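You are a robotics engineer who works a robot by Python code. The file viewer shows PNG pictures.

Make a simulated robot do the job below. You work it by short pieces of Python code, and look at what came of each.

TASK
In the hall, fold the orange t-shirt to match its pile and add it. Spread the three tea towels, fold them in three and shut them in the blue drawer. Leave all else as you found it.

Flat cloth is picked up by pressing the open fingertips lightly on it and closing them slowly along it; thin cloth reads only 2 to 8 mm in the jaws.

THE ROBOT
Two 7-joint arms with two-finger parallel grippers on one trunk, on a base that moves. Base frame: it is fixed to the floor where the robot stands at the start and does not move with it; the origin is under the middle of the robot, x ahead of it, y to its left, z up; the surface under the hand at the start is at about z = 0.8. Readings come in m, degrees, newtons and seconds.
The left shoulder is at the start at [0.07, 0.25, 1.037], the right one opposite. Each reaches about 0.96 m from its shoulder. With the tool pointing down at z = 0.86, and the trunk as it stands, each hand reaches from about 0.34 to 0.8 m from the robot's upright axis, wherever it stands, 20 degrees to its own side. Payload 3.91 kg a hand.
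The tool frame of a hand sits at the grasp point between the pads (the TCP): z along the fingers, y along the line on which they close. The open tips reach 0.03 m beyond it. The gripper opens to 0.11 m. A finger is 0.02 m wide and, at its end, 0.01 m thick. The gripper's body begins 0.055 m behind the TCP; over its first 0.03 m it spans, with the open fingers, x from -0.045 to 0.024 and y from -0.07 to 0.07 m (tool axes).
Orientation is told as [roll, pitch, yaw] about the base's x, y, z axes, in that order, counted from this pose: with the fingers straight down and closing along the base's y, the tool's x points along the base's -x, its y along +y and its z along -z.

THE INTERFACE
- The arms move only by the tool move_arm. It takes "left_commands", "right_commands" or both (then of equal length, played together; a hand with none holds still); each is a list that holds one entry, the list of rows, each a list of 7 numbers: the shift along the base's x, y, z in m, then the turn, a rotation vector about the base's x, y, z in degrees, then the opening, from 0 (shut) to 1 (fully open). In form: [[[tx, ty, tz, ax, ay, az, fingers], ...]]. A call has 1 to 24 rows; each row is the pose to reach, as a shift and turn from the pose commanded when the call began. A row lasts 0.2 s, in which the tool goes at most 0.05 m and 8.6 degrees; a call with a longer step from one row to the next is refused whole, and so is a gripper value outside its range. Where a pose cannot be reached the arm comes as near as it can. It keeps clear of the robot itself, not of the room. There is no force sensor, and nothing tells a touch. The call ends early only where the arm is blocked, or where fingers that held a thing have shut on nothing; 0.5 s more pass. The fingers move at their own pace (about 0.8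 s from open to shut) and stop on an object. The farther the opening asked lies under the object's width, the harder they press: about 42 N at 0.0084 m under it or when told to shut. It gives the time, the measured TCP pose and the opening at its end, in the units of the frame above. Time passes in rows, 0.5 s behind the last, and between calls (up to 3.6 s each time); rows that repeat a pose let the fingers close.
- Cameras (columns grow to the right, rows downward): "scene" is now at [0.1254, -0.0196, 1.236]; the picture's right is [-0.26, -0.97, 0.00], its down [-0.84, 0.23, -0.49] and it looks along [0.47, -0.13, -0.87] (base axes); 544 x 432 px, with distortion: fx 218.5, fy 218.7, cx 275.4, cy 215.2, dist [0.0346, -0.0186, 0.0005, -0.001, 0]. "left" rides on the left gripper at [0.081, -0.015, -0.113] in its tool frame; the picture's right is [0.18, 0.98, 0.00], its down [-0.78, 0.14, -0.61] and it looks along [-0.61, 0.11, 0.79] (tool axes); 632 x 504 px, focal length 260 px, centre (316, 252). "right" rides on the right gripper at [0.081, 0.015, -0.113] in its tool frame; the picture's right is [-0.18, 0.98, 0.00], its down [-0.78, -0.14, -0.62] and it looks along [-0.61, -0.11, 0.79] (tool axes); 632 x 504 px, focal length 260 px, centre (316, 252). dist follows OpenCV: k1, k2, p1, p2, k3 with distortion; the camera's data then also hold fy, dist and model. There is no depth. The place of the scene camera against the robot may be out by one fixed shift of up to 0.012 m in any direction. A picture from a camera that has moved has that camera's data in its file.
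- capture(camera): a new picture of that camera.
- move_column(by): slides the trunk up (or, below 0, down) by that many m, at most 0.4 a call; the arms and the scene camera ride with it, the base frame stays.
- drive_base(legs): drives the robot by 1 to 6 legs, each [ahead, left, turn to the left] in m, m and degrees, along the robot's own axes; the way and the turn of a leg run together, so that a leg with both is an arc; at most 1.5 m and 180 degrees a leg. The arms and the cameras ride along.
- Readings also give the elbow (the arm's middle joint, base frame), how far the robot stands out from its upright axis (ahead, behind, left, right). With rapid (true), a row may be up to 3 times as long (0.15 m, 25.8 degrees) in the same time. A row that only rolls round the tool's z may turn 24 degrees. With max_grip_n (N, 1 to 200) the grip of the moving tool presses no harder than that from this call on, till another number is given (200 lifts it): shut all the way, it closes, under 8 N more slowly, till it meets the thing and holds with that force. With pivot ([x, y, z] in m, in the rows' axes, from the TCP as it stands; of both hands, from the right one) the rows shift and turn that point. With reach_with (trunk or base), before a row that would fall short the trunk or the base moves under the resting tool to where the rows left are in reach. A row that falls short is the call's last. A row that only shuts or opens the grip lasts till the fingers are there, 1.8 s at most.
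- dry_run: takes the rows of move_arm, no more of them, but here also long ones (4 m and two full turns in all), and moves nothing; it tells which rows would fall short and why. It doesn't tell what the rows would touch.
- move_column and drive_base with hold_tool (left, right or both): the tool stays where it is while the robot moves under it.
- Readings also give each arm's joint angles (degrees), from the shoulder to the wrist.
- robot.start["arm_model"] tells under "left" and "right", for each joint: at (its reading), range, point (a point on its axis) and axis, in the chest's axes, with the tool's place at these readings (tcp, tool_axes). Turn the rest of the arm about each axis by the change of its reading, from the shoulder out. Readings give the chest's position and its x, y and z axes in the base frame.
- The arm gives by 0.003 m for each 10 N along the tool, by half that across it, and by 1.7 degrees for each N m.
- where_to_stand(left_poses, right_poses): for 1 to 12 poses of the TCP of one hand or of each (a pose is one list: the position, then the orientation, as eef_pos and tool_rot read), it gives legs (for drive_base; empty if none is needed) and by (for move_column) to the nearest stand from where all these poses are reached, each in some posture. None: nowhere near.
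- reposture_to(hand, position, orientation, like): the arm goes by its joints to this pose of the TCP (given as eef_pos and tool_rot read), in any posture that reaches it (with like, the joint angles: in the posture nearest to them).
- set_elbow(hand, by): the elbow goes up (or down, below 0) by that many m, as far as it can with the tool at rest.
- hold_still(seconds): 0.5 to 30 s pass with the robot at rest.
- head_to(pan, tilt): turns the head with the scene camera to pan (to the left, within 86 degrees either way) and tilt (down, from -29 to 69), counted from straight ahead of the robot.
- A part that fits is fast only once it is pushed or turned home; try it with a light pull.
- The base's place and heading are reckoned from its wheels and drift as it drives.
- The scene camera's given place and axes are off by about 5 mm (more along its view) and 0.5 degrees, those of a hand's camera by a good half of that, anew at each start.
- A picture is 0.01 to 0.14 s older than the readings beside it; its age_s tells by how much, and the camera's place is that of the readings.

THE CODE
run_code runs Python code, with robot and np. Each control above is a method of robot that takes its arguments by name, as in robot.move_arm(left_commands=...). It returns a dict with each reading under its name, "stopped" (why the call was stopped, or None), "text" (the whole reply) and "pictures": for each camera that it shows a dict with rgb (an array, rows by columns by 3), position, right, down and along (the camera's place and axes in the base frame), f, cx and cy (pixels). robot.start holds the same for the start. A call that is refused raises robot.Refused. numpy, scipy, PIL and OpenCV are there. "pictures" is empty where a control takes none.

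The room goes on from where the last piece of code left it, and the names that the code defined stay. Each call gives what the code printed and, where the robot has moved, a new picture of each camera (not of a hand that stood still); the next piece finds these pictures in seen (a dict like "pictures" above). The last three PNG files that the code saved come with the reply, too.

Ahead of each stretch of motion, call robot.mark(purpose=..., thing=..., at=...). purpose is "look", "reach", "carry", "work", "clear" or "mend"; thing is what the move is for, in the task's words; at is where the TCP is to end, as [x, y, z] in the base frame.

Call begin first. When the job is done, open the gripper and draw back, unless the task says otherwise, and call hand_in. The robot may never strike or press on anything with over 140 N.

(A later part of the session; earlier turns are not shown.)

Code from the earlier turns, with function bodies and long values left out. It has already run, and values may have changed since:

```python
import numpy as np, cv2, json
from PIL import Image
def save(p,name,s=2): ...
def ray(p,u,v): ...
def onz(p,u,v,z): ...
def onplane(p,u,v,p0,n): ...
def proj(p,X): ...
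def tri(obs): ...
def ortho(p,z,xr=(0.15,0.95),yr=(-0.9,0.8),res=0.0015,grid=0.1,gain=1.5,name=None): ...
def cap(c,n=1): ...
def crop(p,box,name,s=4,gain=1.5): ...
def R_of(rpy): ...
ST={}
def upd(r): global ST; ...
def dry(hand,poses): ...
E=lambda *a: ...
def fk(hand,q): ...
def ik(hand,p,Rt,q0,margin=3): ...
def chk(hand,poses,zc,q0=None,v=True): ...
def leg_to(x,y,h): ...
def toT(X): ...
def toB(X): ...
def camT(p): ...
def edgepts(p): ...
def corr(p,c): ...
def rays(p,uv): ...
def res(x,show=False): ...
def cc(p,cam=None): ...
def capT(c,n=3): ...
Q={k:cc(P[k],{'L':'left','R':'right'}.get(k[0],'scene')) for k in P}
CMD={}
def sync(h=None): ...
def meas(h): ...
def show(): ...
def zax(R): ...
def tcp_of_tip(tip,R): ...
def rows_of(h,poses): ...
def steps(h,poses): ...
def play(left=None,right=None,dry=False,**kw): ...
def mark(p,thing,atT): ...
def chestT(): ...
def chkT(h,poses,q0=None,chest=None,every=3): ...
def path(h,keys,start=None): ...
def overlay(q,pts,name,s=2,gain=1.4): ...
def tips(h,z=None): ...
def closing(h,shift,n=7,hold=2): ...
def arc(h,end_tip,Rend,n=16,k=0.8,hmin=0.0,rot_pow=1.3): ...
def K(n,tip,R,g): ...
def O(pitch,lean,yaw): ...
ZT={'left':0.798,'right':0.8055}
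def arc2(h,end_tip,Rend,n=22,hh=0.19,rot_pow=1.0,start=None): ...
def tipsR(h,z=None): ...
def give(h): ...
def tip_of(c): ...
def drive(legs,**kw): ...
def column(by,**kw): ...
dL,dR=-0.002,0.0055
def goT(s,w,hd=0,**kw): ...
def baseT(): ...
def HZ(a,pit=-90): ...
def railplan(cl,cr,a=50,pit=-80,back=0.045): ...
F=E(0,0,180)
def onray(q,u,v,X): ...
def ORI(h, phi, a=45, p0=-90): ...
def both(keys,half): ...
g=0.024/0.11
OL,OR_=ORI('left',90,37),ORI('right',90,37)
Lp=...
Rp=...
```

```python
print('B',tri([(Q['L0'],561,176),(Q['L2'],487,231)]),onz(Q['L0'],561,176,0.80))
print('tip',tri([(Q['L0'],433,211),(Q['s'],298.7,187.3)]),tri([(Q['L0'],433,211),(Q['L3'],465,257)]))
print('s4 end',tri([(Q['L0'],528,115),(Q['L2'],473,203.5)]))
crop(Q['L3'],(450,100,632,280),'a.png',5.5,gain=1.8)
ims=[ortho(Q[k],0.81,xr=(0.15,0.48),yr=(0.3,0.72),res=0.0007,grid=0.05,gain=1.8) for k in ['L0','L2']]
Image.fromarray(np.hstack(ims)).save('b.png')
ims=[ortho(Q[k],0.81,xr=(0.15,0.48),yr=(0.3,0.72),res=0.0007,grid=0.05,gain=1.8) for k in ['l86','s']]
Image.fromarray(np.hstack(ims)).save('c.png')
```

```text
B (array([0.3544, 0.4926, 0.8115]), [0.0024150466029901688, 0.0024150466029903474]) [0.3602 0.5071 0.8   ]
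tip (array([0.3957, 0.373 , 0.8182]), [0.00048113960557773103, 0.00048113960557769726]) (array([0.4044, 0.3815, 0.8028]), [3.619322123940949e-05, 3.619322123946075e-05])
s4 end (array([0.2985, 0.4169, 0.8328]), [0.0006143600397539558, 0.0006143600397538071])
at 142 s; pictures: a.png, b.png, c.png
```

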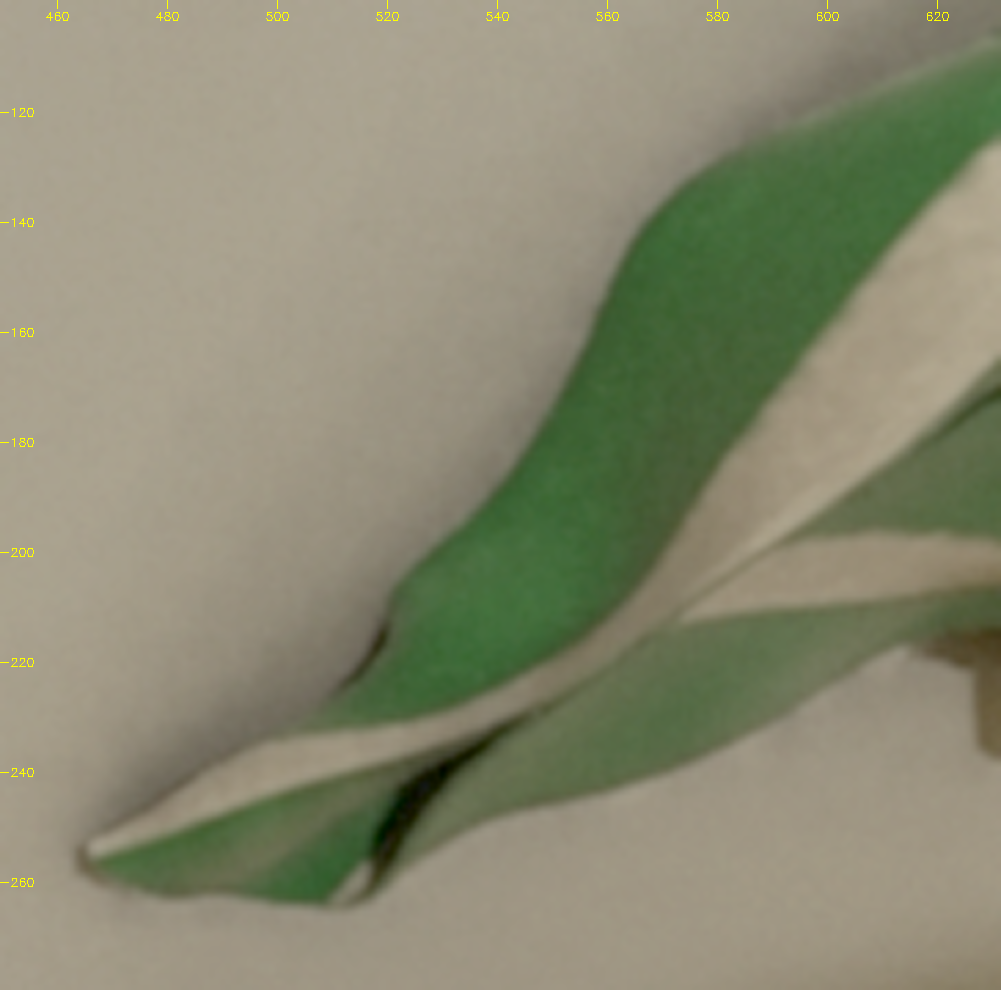

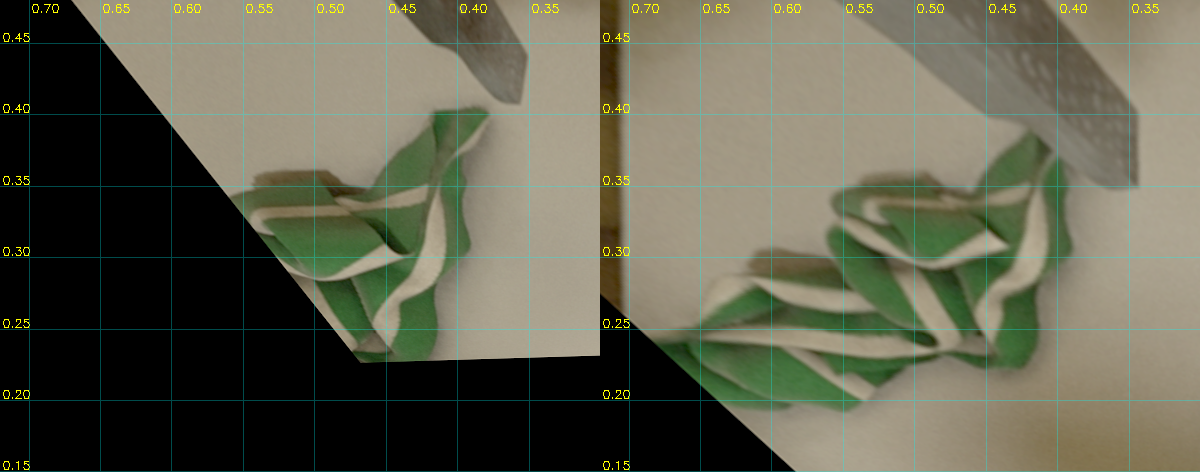

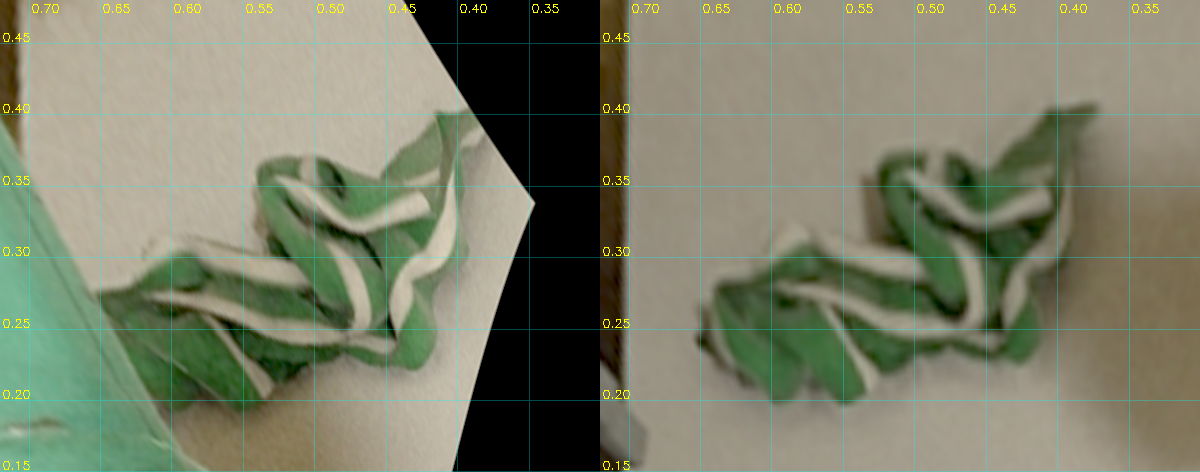

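```python
Lp=path('left',[K(13,(0.31,0.61,0.905),E(0,0,-80),0.4)])
Rp=path('right',[K(13,(0.37,0.40,0.905),E(0,0,-165),0.4)])
print(steps('left',Lp),steps('right',Rp))
r=play(Lp,Rp,dry=True)
if 'every row' in r['text']:
    play(Lp,Rp); show()
    Q['Lg1']=capT('left',4); Q['Rg1']=capT('right',4)
    crop(Q['Lg1'],(120,0,520,300),'a.png',3,gain=2); crop(Q['Rg1'],(50,0,450,300),'b.png',3,gain=2)
```

```text
(np.float64(0.02671000892417018), np.float64(5.458422940602695)) (np.float64(0.03949243247614847), np.float64(1.6468644358900955))
left 13 rows, max step [0.027 5.458]
right 13 rows, max step [0.039 1.647]
every row is in reach
left T pos [0.3087 0.6087 0.9372] rpy [  0.4  -0.2 -79.9] open 0.044 | cmd-meas mm [ 1.3  1.3 -2.2] q [89.9, 38.1, -96.4, 80.8, 90.5, -83.0, -37.4]
right T pos [0.3683 0.3977 0.936 ] rpy [   0.3    0.3 -164.6] open 0.0443 | cmd-meas mm [ 1.7  2.3 -1. ] q [93.6, -3.5, -109.8, 43.4, -73.3, 78.8, 29.6]
clock 146.0 stopped None
at 146 s; pictures: scene, right, left, a.png, b.png
```

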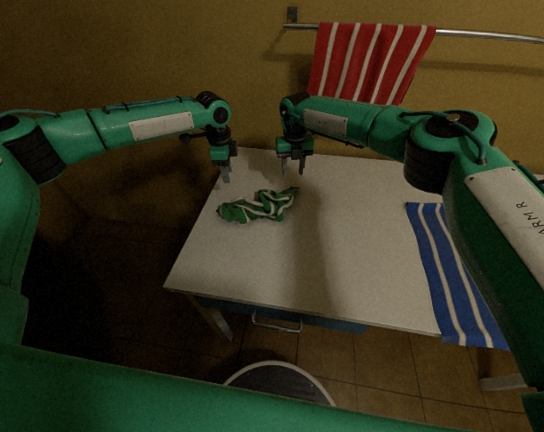

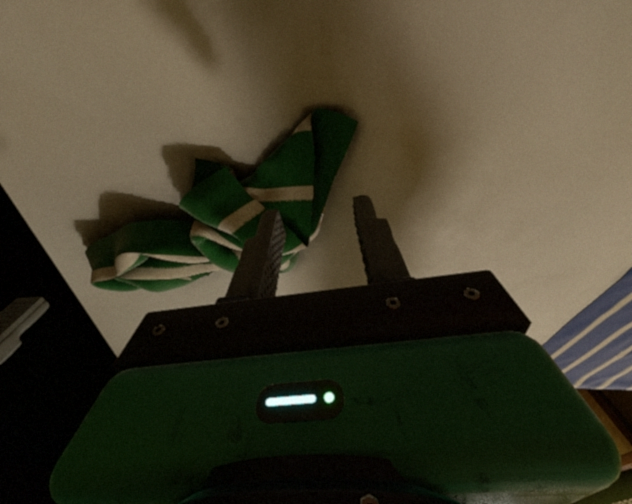

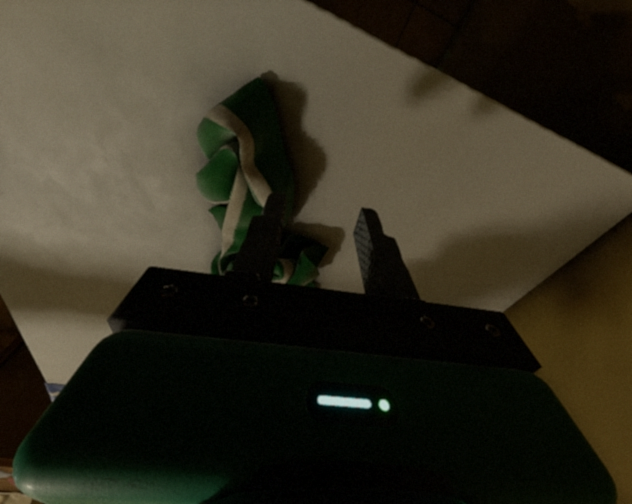

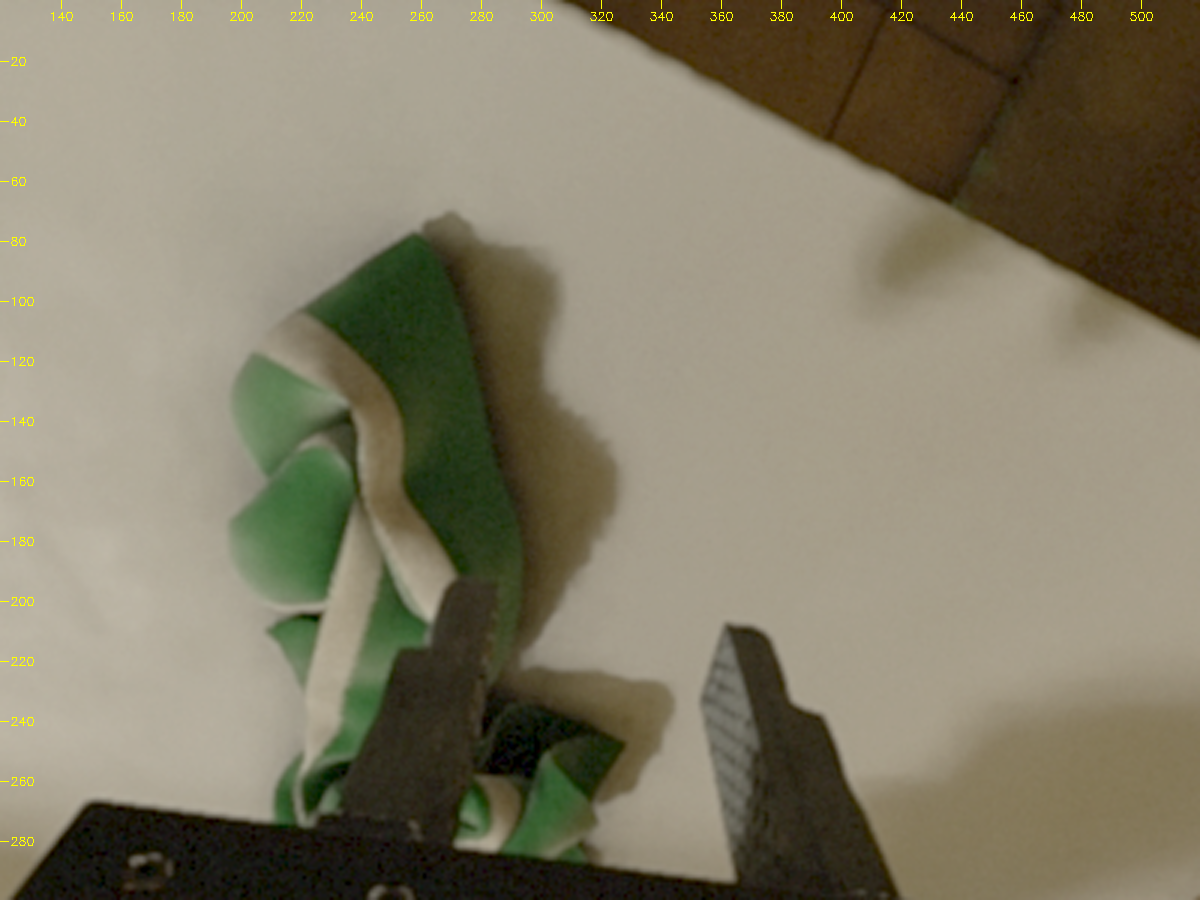

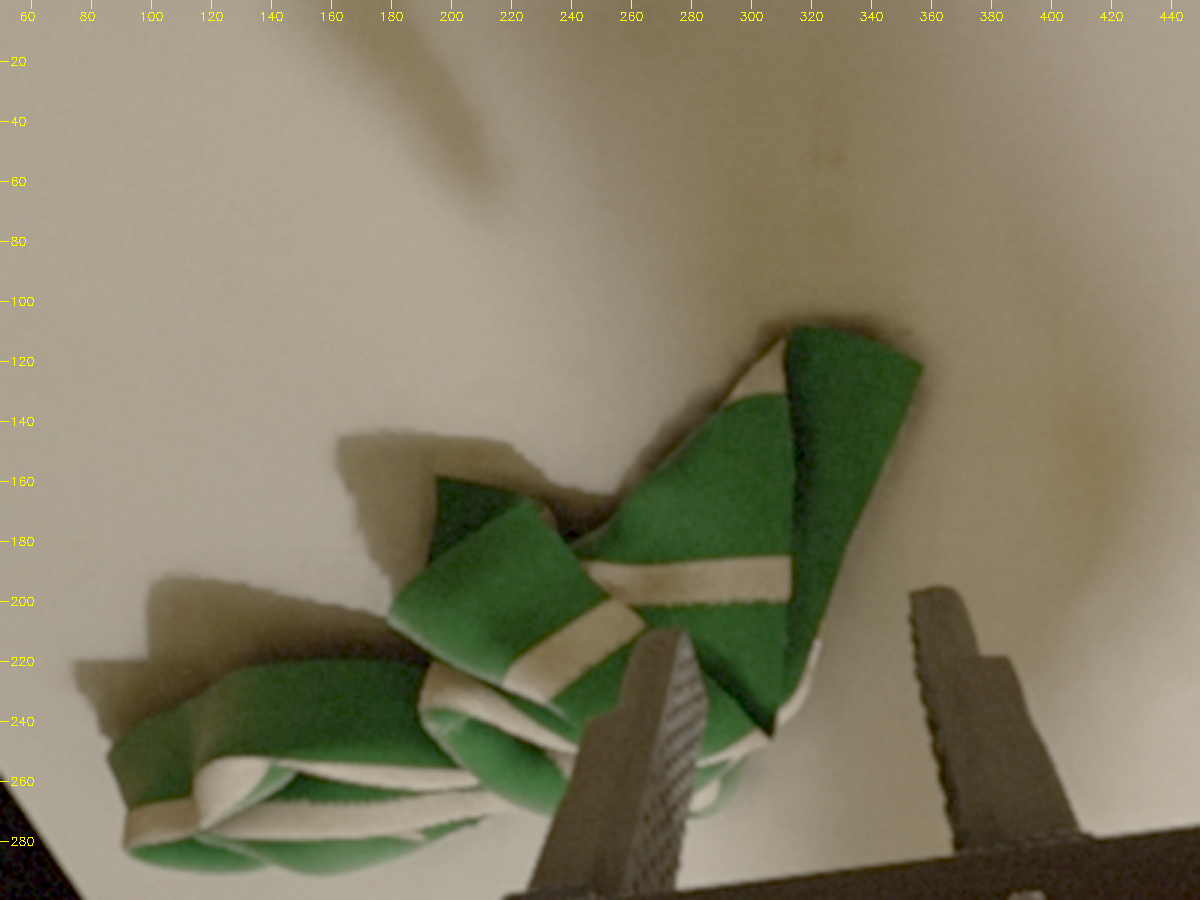

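```python
Rg=Q['Rg1']; Lg=Q['Lg1']
for n,obs in [('tip',[(Rg,357,122),(Q['L0'],433,211)]),('fold',[(Rg,312,109),(Q['L0'],467,213)]),('B?',[(Rg,227,167),(Q['L0'],561,176)]),('B? L',[(Rg,227,167),(Lg,318,273)]),('B? L2',[(Rg,227,167),(Q['L2'],487,231)]),
  ('low',[(Rg,195,158),(Lg,328,247)]),('low-L0',[(Rg,195,158),(Q['L0'],561,176)]),('bend',[(Rg,180,203),(Lg,305,250)]),('s4',[(Rg,306,245),(Q['L0'],528,115)]),('end',[(Rg,86,251),(Lg,259,77)])]:
    X,e=tri(obs); print(n,X.round(3),np.round(e,4))
crop(Rg,(150,90,380,290),'a.png',5,gain=2.4); crop(Lg,(190,180,360,295),'b.png',6,gain=2.6)
```

```text
tip [0.406 0.372 0.81 ] [0.0078 0.0078]
fold [0.41  0.412 0.807] [0.0098 0.0098]
B? [0.359 0.484 0.814] [0.0083 0.0083]
B? L [0.364 0.478 0.812] [0.0006 0.0006]
B? L2 [0.357 0.486 0.806] [0.0073 0.0073]
low [0.364 0.511 0.798] [0.0006 0.0006]
low-L0 [0.363 0.514 0.793] [0.0003 0.0003]
bend [0.332 0.52  0.828] [0.0007 0.0007]
s4 [0.3   0.405 0.841] [0.0053 0.0053]
end [0.245 0.656 0.804] [0.0012 0.0012]
at 146 s; pictures: a.png, b.png
```

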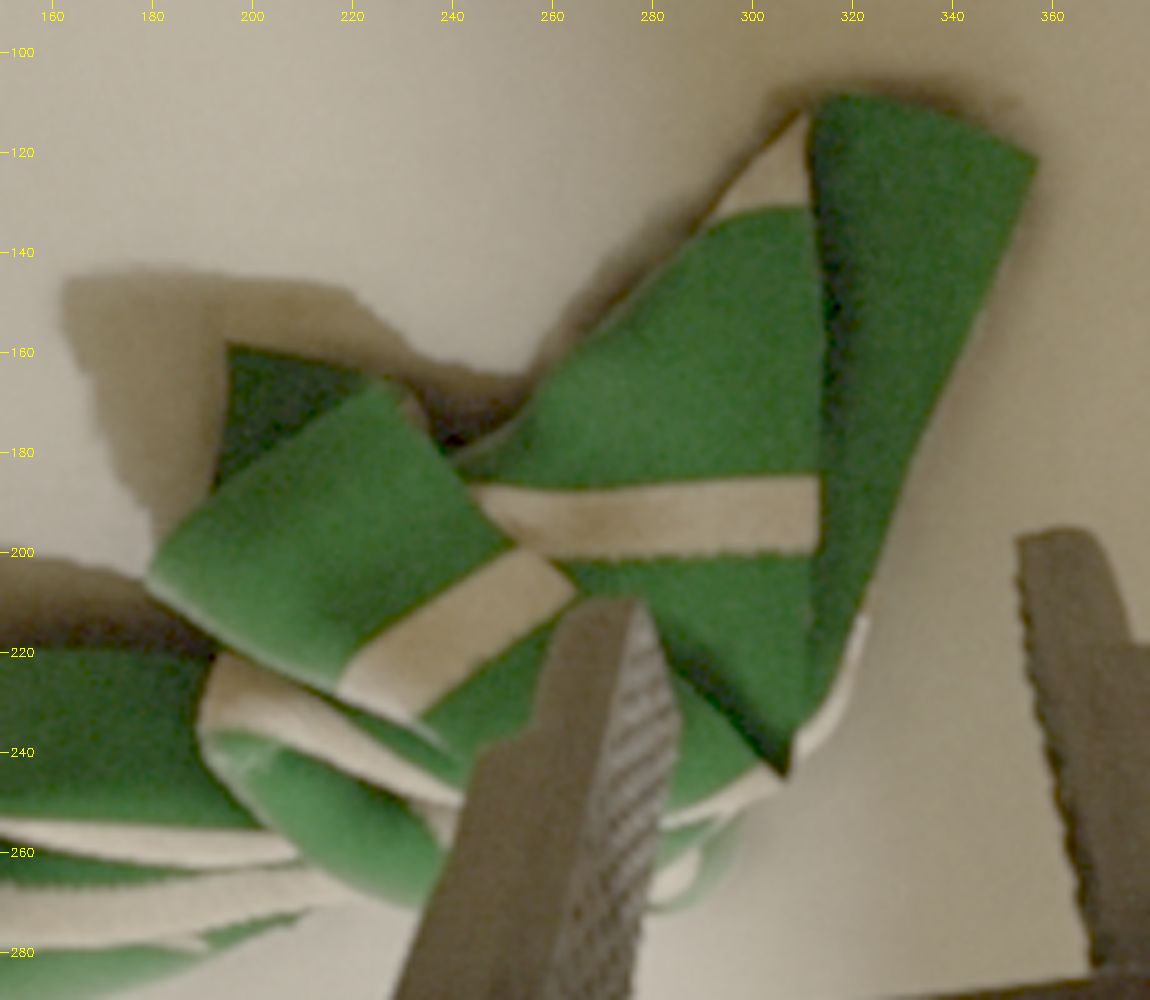

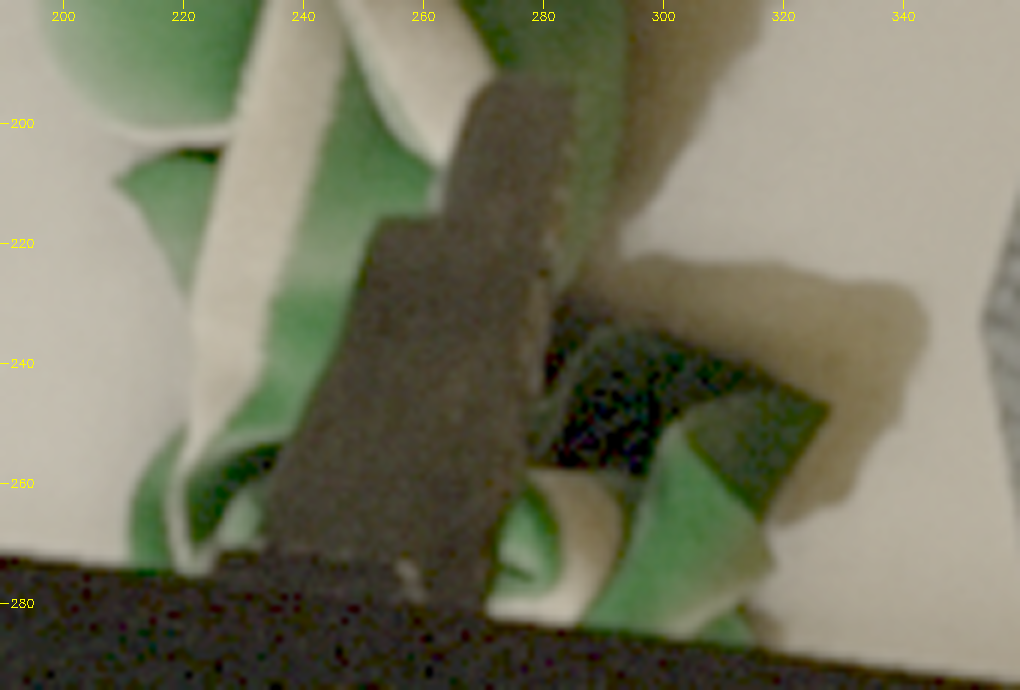

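```python
A_=onz(Rg,357,122,0.812); F_=onz(Rg,312,109,0.812); E_=onz(Rg,335,172,0.814); print(A_,F_,E_)
d=(E_-A_); d[2]=0; d/=np.linalg.norm(d); n_=np.array([d[1],-d[0],0]); n_*=np.sign(n_[1]); print(d,n_)
yaw=np.degrees(np.arctan2(n_[1],n_[0]))-90-180; print(yaw)
G=0.030/0.11
c=A_+d*0.012+n_*0.008
RG=E(0,0,yaw)
Rp=path('right',[K(4,(c[0],c[1],0.84),RG,G),K(3,(c[0],c[1],ZT['right']-0.004),RG,G)])
Lp=path('left',[K(7,(0.25,0.66,0.97),E(-15,0,-60),0.4)])
print(steps('right',Rp))
r=play(Lp,Rp,dry=True)
if 'every row' in r['text']:
    mark('reach','green tea towel: corner at its right tip',Rp[-1][0])
    play(Lp,Rp); show()
```

```text
[0.4119 0.367  0.812 ] [0.418  0.4048 0.812 ] [0.3694 0.3797 0.814 ]
[-0.9587  0.2845  0.    ] [0.2845 0.9587 0.    ]
-196.5306794408062
(np.float64(0.02297850341813163), np.float64(7.882669860201557))
left 7 rows, max step [0.019 3.565]
right 7 rows, max step [0.023 7.883]
every row is in reach
left T pos [0.2553 0.6623 1.0018] rpy [-14.6  -0.2 -60. ] open 0.044 | cmd-meas mm [ 1.4  1.5 -2.8] q [94.0, 46.4, -93.9, 82.5, 106.1, -95.0, -23.7]
right T pos [0.4049 0.3772 0.833 ] rpy [  0.2   0.1 163.8] open 0.0302 | cmd-meas mm [-2.3  0.9 -1.5] q [80.8, -17.3, -129.1, 7.7, -55.1, 76.5, 40.3]
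clock 148.0 stopped None
at 148 s; pictures: scene, right, left
```

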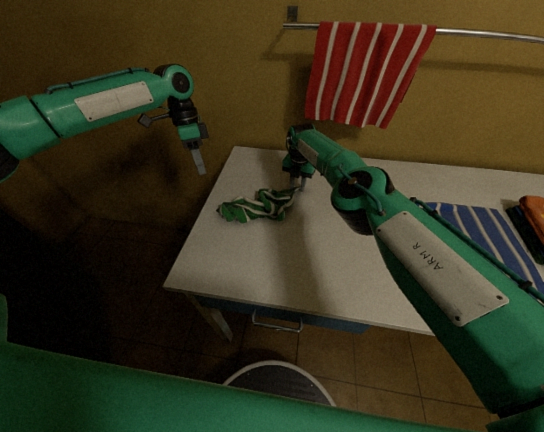

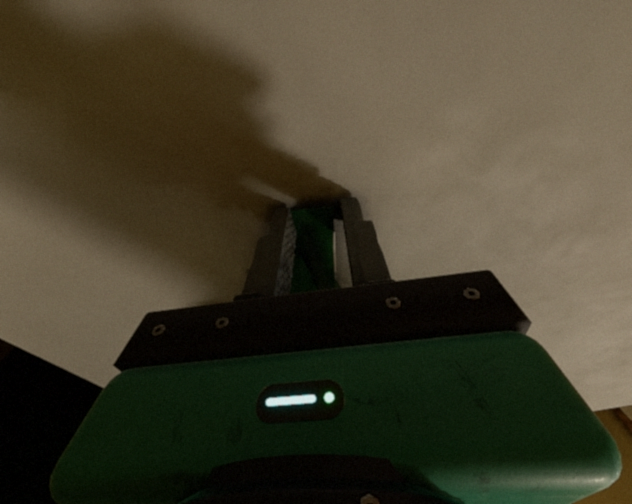

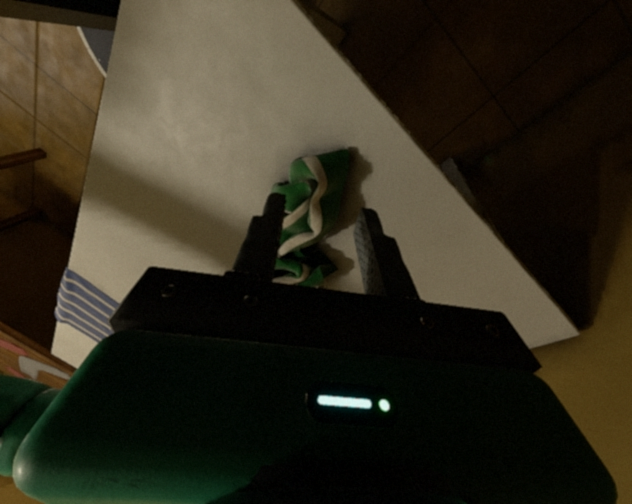

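```python
p,R,g=CMD['right']; p2=p+[-0.005,0,-0.0025]
play(right=[(p2,R,g)]+[(p2,R,g*(1-(i+1)/6)) for i in range(6)]+[(p2,R,0)]); show()
if ST['right_opening']>0.0012:
    Rp=path('right',[K(6,(0.35,0.37,0.93),E(5,0,-190),0),K(13,(0.20,0.36,1.32),E(30,-20,0)*F,0)])
    chkT('right',Rp,every=6)
    r=play(right=Rp,dry=True)
    if 'every row' in r['text']:
        mark('work','green tea towel: lift it by a corner so it hangs out',Rp[-1][0])
        play(right=Rp); show()
```

```text
left T pos [0.2551 0.6625 1.0017] rpy [-14.6  -0.2 -60. ] open 0.044 | cmd-meas mm [ 1.6  1.4 -2.7] q [94.0, 46.4, -93.9, 82.4, 106.1, -95.0, -23.7]
right T pos [0.3995 0.3771 0.834 ] rpy [  0.    0.5 163.7] open 0.0091 | cmd-meas mm [-1.9  1.1 -5. ] q [84.9, -12.4, -128.0, 20.9, -56.9, 72.3, 46.5]
clock 150.5 stopped None
right 0 [0.39 0.38 0.84] err 0.0 0.0 [  85.  -12. -128.   22.  -57.   73.   46.] elb [0.08 0.21 1.13]
right 6 [0.34 0.37 0.99] err 0.0 0.0 [ 107.   -1. -126.   57.  -57.   73.   56.] elb [0.08 0.13 1.28]
right 12 [0.25 0.36 1.2 ] err 0.0 0.0 [ 128.   17. -115.   84.  -54.   67.   59.] elb [0.   0.01 1.41]
right 18 [0.19 0.34 1.34] err 0.0 0.0 [ 137.   28. -104.   92.  -50.   63.   56.] elb [-0.05 -0.06  1.43]
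right 19 rows, max step [0.04  3.291]
every row is in reach
left T pos [0.2555 0.6622 1.0016] rpy [-14.6  -0.2 -60. ] open 0.044 | cmd-meas mm [ 1.2  1.7 -2.6] q [94.0, 46.4, -93.9, 82.3, 106.1, -95.0, -23.9]
right T pos [0.1893 0.3421 1.3453] rpy [ -29.4   20.1 -179.8] open 0.0082 | cmd-meas mm [ 1.8  2.9 -0.9] q [134.1, 29.3, -99.7, 92.4, -54.5, 65.8, 58.5]
clock 155.4 stopped None
at 156 s; pictures: scene, right
```

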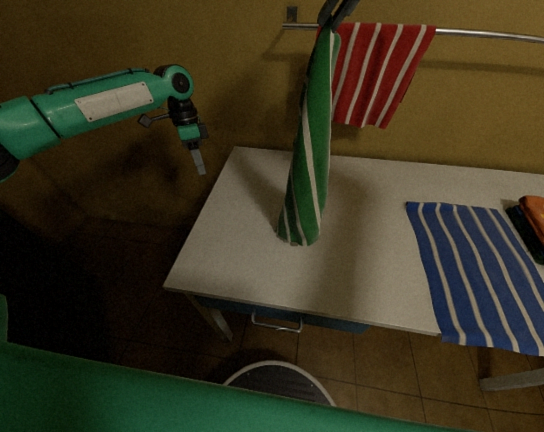

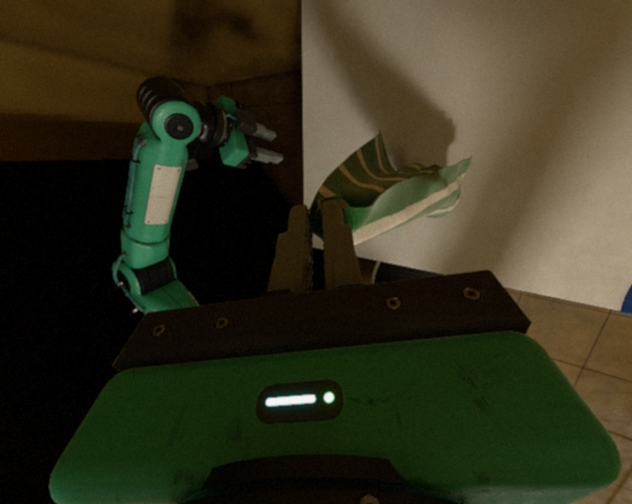

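```python
Q['Rh']=capT('right',4); Q['sh']=capT('scene',4)
crop(Q['Rh'],(290,110,500,270),'a.png',5,gain=2); crop(Q['sh'],(250,0,370,260),'b.png',4,gain=2)
o,d=ray(Q['Rh'],380,131)
for z in(1.1,1.05,1.0,0.95,0.9,0.85): print(z,onz(Q['Rh'],380,131,z).round(3),onz(Q['Rh'],471,157,z).round(3))
RLh=HZ(-75,-75)
Lp=path('left',[K(10,(0.27,0.56,1.04),RLh,0.55)])
chkT('left',Lp,every=3); print(steps('left',Lp))
r=play(left=Lp,dry=True)
```

```text
1.1 [0.269 0.393 1.1  ] [0.238 0.285 1.1  ]
1.05 [0.273 0.41  1.05 ] [0.238 0.287 1.05 ]
1.0 [0.278 0.427 1.   ] [0.238 0.288 1.   ]
0.95 [0.282 0.443 0.95 ] [0.238 0.29  0.95 ]
0.9 [0.287 0.46  0.9  ] [0.238 0.292 0.9  ]
0.85 [0.291 0.477 0.85 ] [0.238 0.293 0.85 ]
left 0 [0.26 0.66 1.  ] err 0.0 0.0 [ 92.  49. -92.  83. 108. -90. -27.] elb [-0.03  0.9   1.18]
left 3 [0.26 0.63 1.02] err 0.0 0.0 [ 86.  55. -84.  89. 115. -74. -35.] elb [-0.06  0.93  1.16]
left 6 [0.26 0.61 1.04] err 0.0 0.0 [ 78.  59. -76.  94. 125. -57. -48.] elb [-0.09  0.94  1.13]
left 9 [0.26 0.59 1.05] err 0.0 0.0 [ 63.  59. -64.  95. 142. -46. -70.] elb [-0.11  0.94  1.08]
(np.float64(0.011906358316550038), np.float64(7.559001191683878))
left 10 rows, max step [0.012 7.559]
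every row is in reach
at 158 s; pictures: scene, a.png, b.png
```

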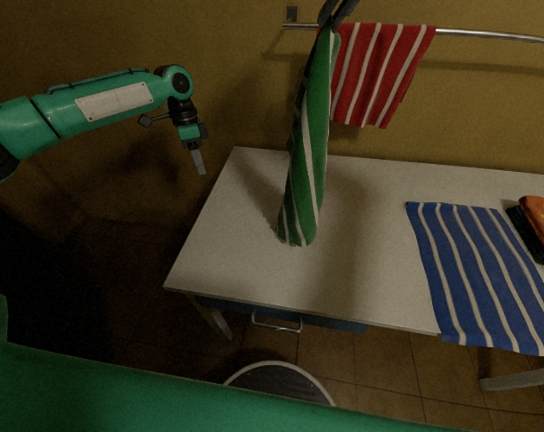

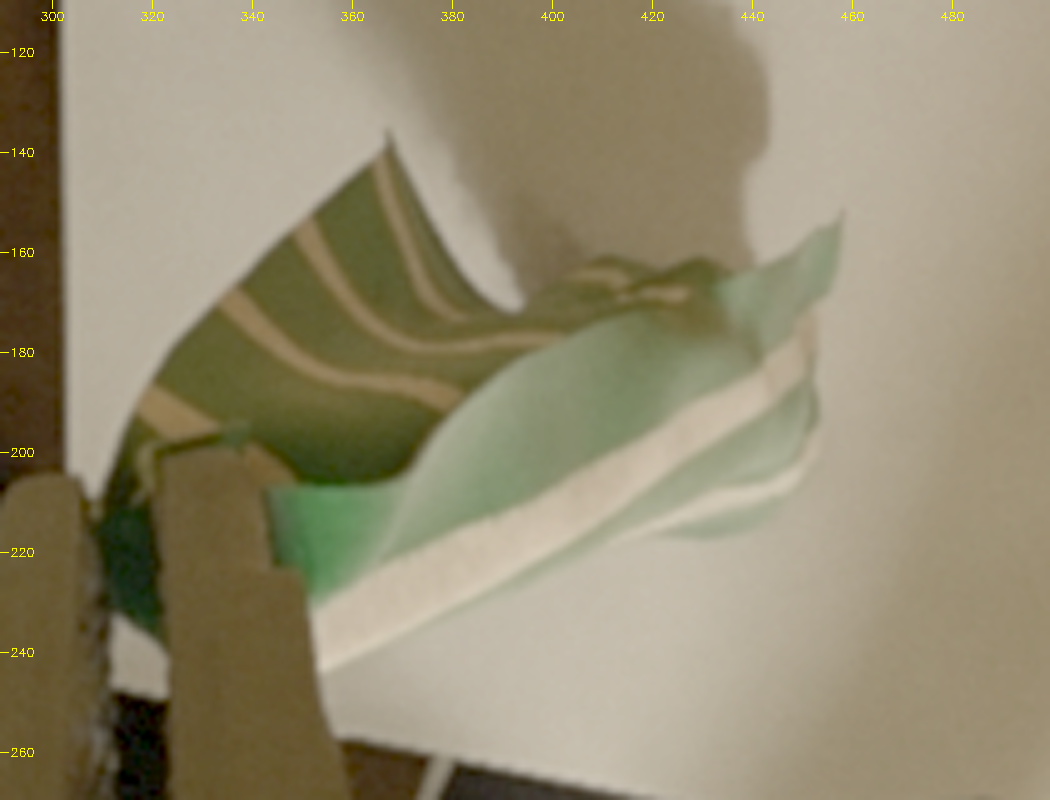

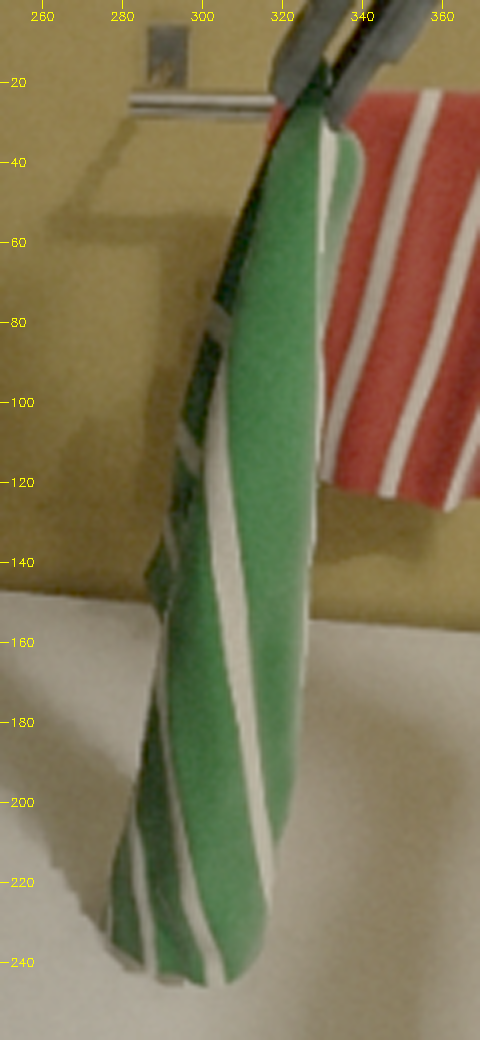

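```python
Bc,e=tri([(Q['Rh'],367,135),(Q['sh'],285.5,143)]); print(Bc,e)
RLh=HZ(-95,-62)
pre=Bc-0.075*zax(RLh)+[0,0,-0.005]
Lp=path('left',[K(11,pre,RLh,0.6)])
chkT('left',Lp,every=5); print(steps('left',Lp))
r=play(left=Lp,dry=True)
if 'every row' in r['text'] and max(e)<0.01:
    mark('reach','green tea towel: second corner of its short edge',Bc)
    play(left=Lp); show()
    Q['Rh']=capT('right',2); Q['sh']=capT('scene',2); Q['Lh']=capT('left',2)
    crop(Q['Rh'],(270,70,500,270),'a.png',4,gain=2); crop(Q['sh'],(220,80,350,200),'b.png',6,gain=2); crop(Q['Lh'],(150,0,500,300),'c.png',3,gain=2)
```

```text
[0.2663 0.4181 1.0779] [0.0008871181717542917, 0.0008871181717542694]
left 0 [0.26 0.66 1.01] err 0.0 0.0 [ 93.  47. -92.  82. 108. -92. -28.] elb [-0.02  0.89  1.19]
left 5 [0.27 0.58 1.07] err 0.0 0.0 [ 88.  47. -80.  85. 120. -80. -42.] elb [-0.02  0.89  1.17]
left 10 [0.27 0.51 1.12] err 0.0 0.0 [ 80.  44. -68.  83. 134. -70. -62.] elb [-0.01  0.88  1.13]
(np.float64(0.023752776637708195), np.float64(6.1504720191138595))
left 11 rows, max step [0.024 6.15 ]
every row is in reach
left T pos [0.2735 0.5092 1.1258] rpy [ -0.4 -62.  -94.5] open 0.067 | cmd-meas mm [ 0.9  1.2 -3.6] q [80.6, 44.6, -68.2, 84.4, 134.0, -69.9, -60.5]
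right T pos [0.1891 0.3418 1.3454] rpy [ -29.4   20.2 -179.8] open 0.0082 | cmd-meas mm [ 2.   3.2 -1. ] q [134.2, 29.2, -99.6, 92.1, -54.4, 66.1, 58.4]
clock 161.2 stopped None
at 161 s; pictures: scene, left, a.png, b.png, c.png
```

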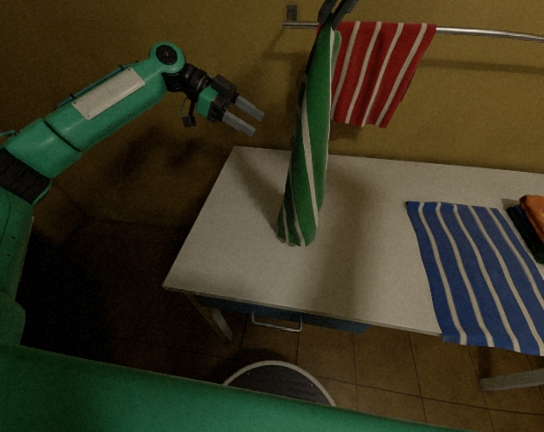

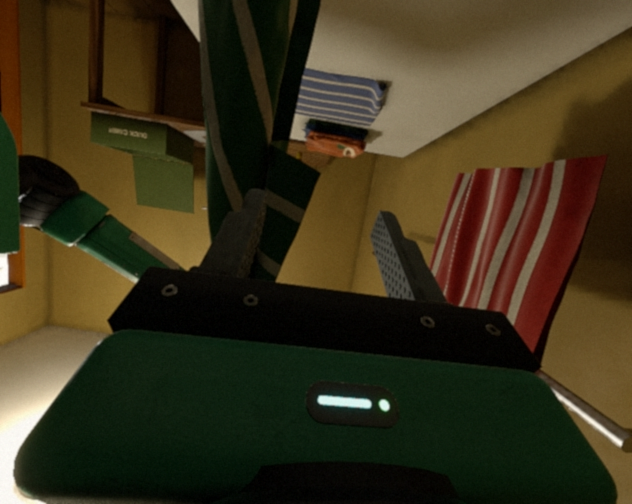

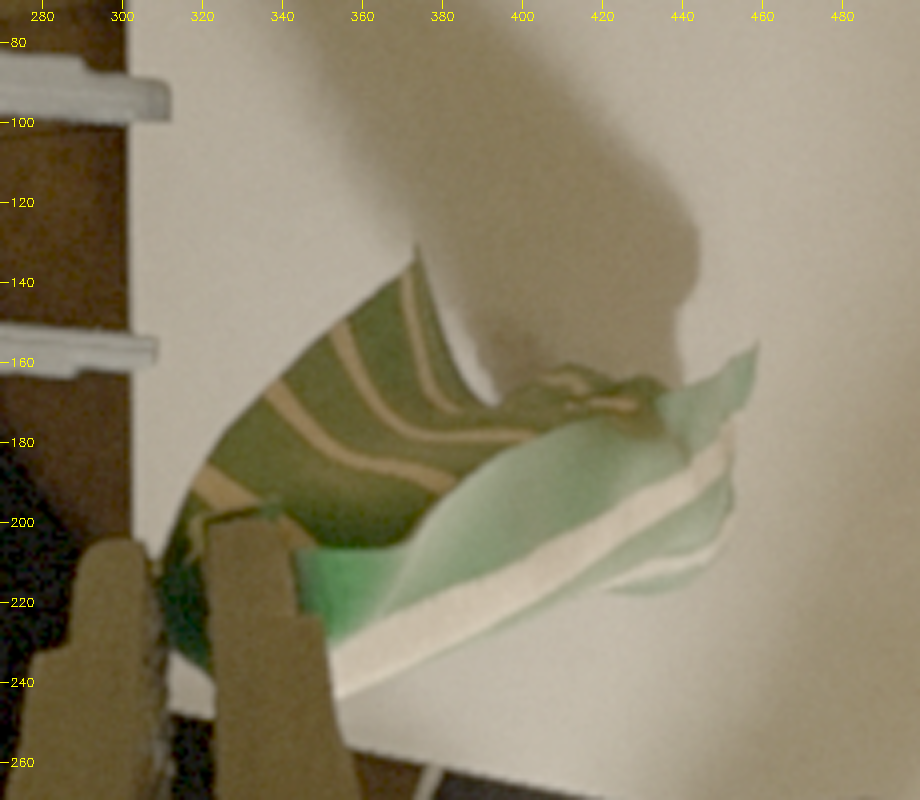

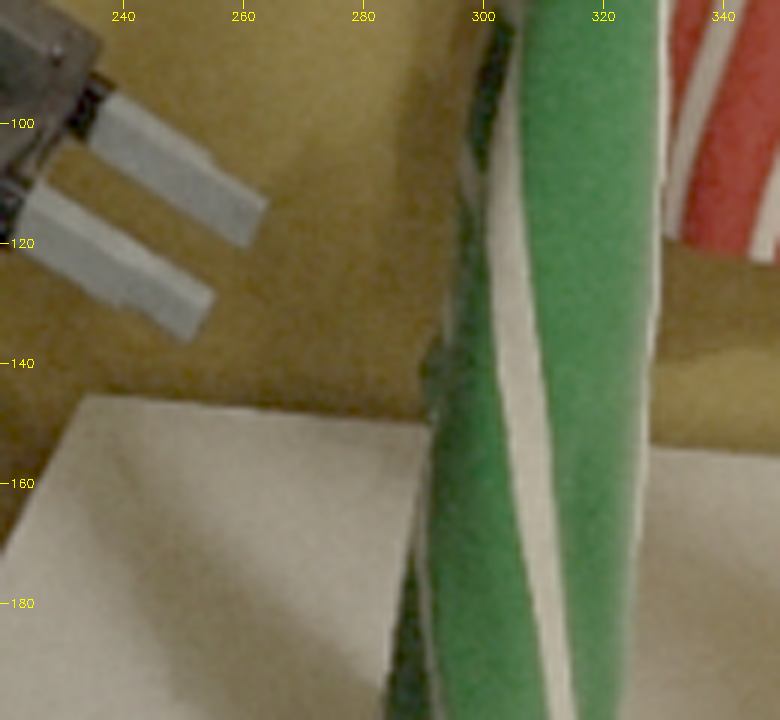

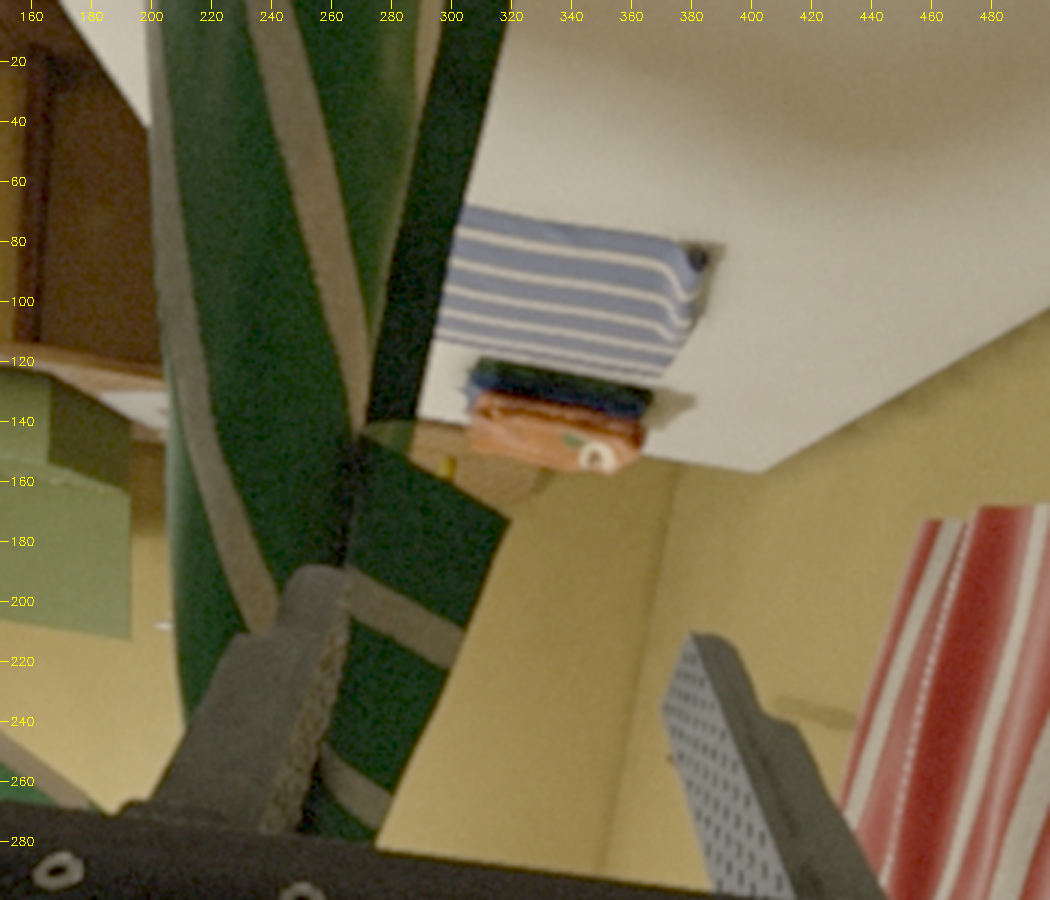

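```python
Bc,e=tri([(Q['Rh'],373.5,130),(Q['Lh'],319,173)]); print(Bc,e)
print(tri([(Q['Rh'],372,138),(Q['Lh'],302,215)]),tri([(Q['Rh'],354,150),(Q['Lh'],279,266)]))
for uv in[(378,150),(383,162),(390,170)]:
    best=min(((tri([(Q['Rh'],*uv),(Q['Lh'],319+t*(269-319),173+t*(144-173))])+(t,)) for t in np.linspace(0,1.5,16)),key=lambda x:x[1][0]); print(best)
def trackB():
    q=capT('left',1); return q
im=np.hstack([overlay(Q['Lh'],[Bc],None,2)[200:600,400:900],overlay(capT('left',1),[Bc],None,2)[200:600,400:900]]); Image.fromarray(im).save('a.png')
```

```text
[0.2707 0.4101 1.0775] [0.001626669244360816, 0.0016266692443607689]
(array([0.2594, 0.397 , 1.1174]), [0.00014995477724096085, 0.00014995477724093675]) (array([0.2444, 0.3972, 1.1715]), [3.130418435105856e-05, 3.13041843510185e-05])
(array([0.2456, 0.4047, 1.0679]), [0.0011294941038914289, 0.0011294941038914117], np.float64(0.5))
(array([0.2296, 0.3979, 1.0615]), [0.0007892875281636525, 0.0007892875281636582], np.float64(0.8))
(array([0.2182, 0.3881, 1.056 ]), [0.0011215032214273765, 0.0011215032214274088], np.float64(1.0))
at 161 s; pictures: a.png
```

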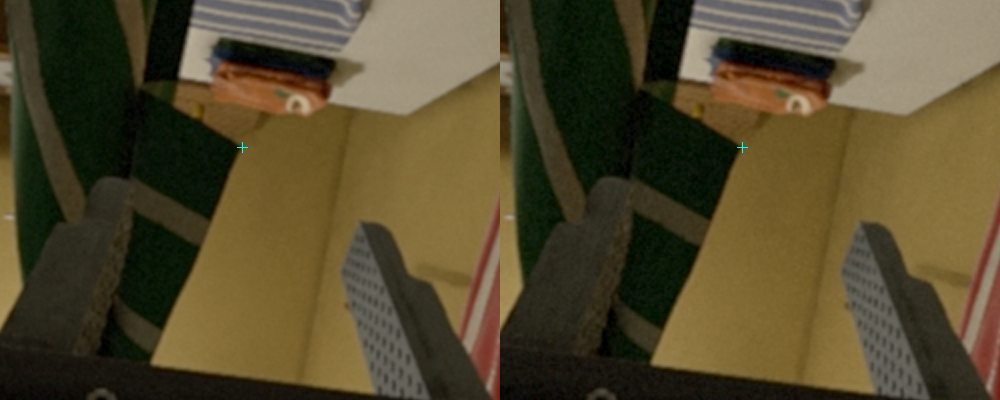

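```python
e1=np.array([-0.27,-0.13,0.95]); e2=np.array([-0.86,-0.36,-0.35])
RLh=HZ(-130,-68)
tgt=Bc+0.013*e1+0.026*e2
Lp=path('left',[K(6,tgt-0.06*zax(RLh),RLh,0.5),K(5,tgt,RLh,0.45)])
chkT('left',Lp,every=5); print(steps('left',Lp),tgt)
r=play(left=Lp,dry=True)
if 'every row' in r['text']:
    play(left=Lp); show()
    Q['Rh']=capT('right',2); crop(Q['Rh'],(270,50,500,250),'a.png',4,gain=2)
    Q['Lh']=capT('left',2); crop(Q['Lh'],(180,80,460,300),'c.png',3.5,gain=2.2)
```

```text
left 0 [0.28 0.51 1.12] err 0.0 0.0 [ 80.  41. -68.  78. 136. -76. -66.] elb [0.   0.86 1.12]
left 5 [0.3  0.46 1.11] err 0.0 0.0 [  83.   20.  -68.   48.  142. -108.  -87.] elb [0.07 0.73 1.13]
left 10 [0.26 0.42 1.09] err 0.0 0.0 [ 79.  22. -68.  60. 141. -99. -83.] elb [0.06 0.75 1.11]
(np.float64(0.015364398803467702), np.float64(5.915782340791972)) [0.2448 0.399  1.0808]
left 11 rows, max step [0.015 5.916]
every row is in reach
left T pos [0.2613 0.4183 1.0954] rpy [  -0.1  -68.2 -129.5] open 0.049 | cmd-meas mm [ 1.4  2.  -3.4] q [78.8, 23.1, -67.8, 62.3, 141.3, -97.7, -82.0]
right T pos [0.1892 0.3413 1.3453] rpy [ -29.4   20.1 -179.8] open 0.0082 | cmd-meas mm [ 1.9  3.7 -0.9] q [134.1, 29.4, -99.7, 92.5, -54.5, 65.8, 58.6]
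clock 164.2 stopped None
at 164 s; pictures: scene, left, a.png, c.png
```

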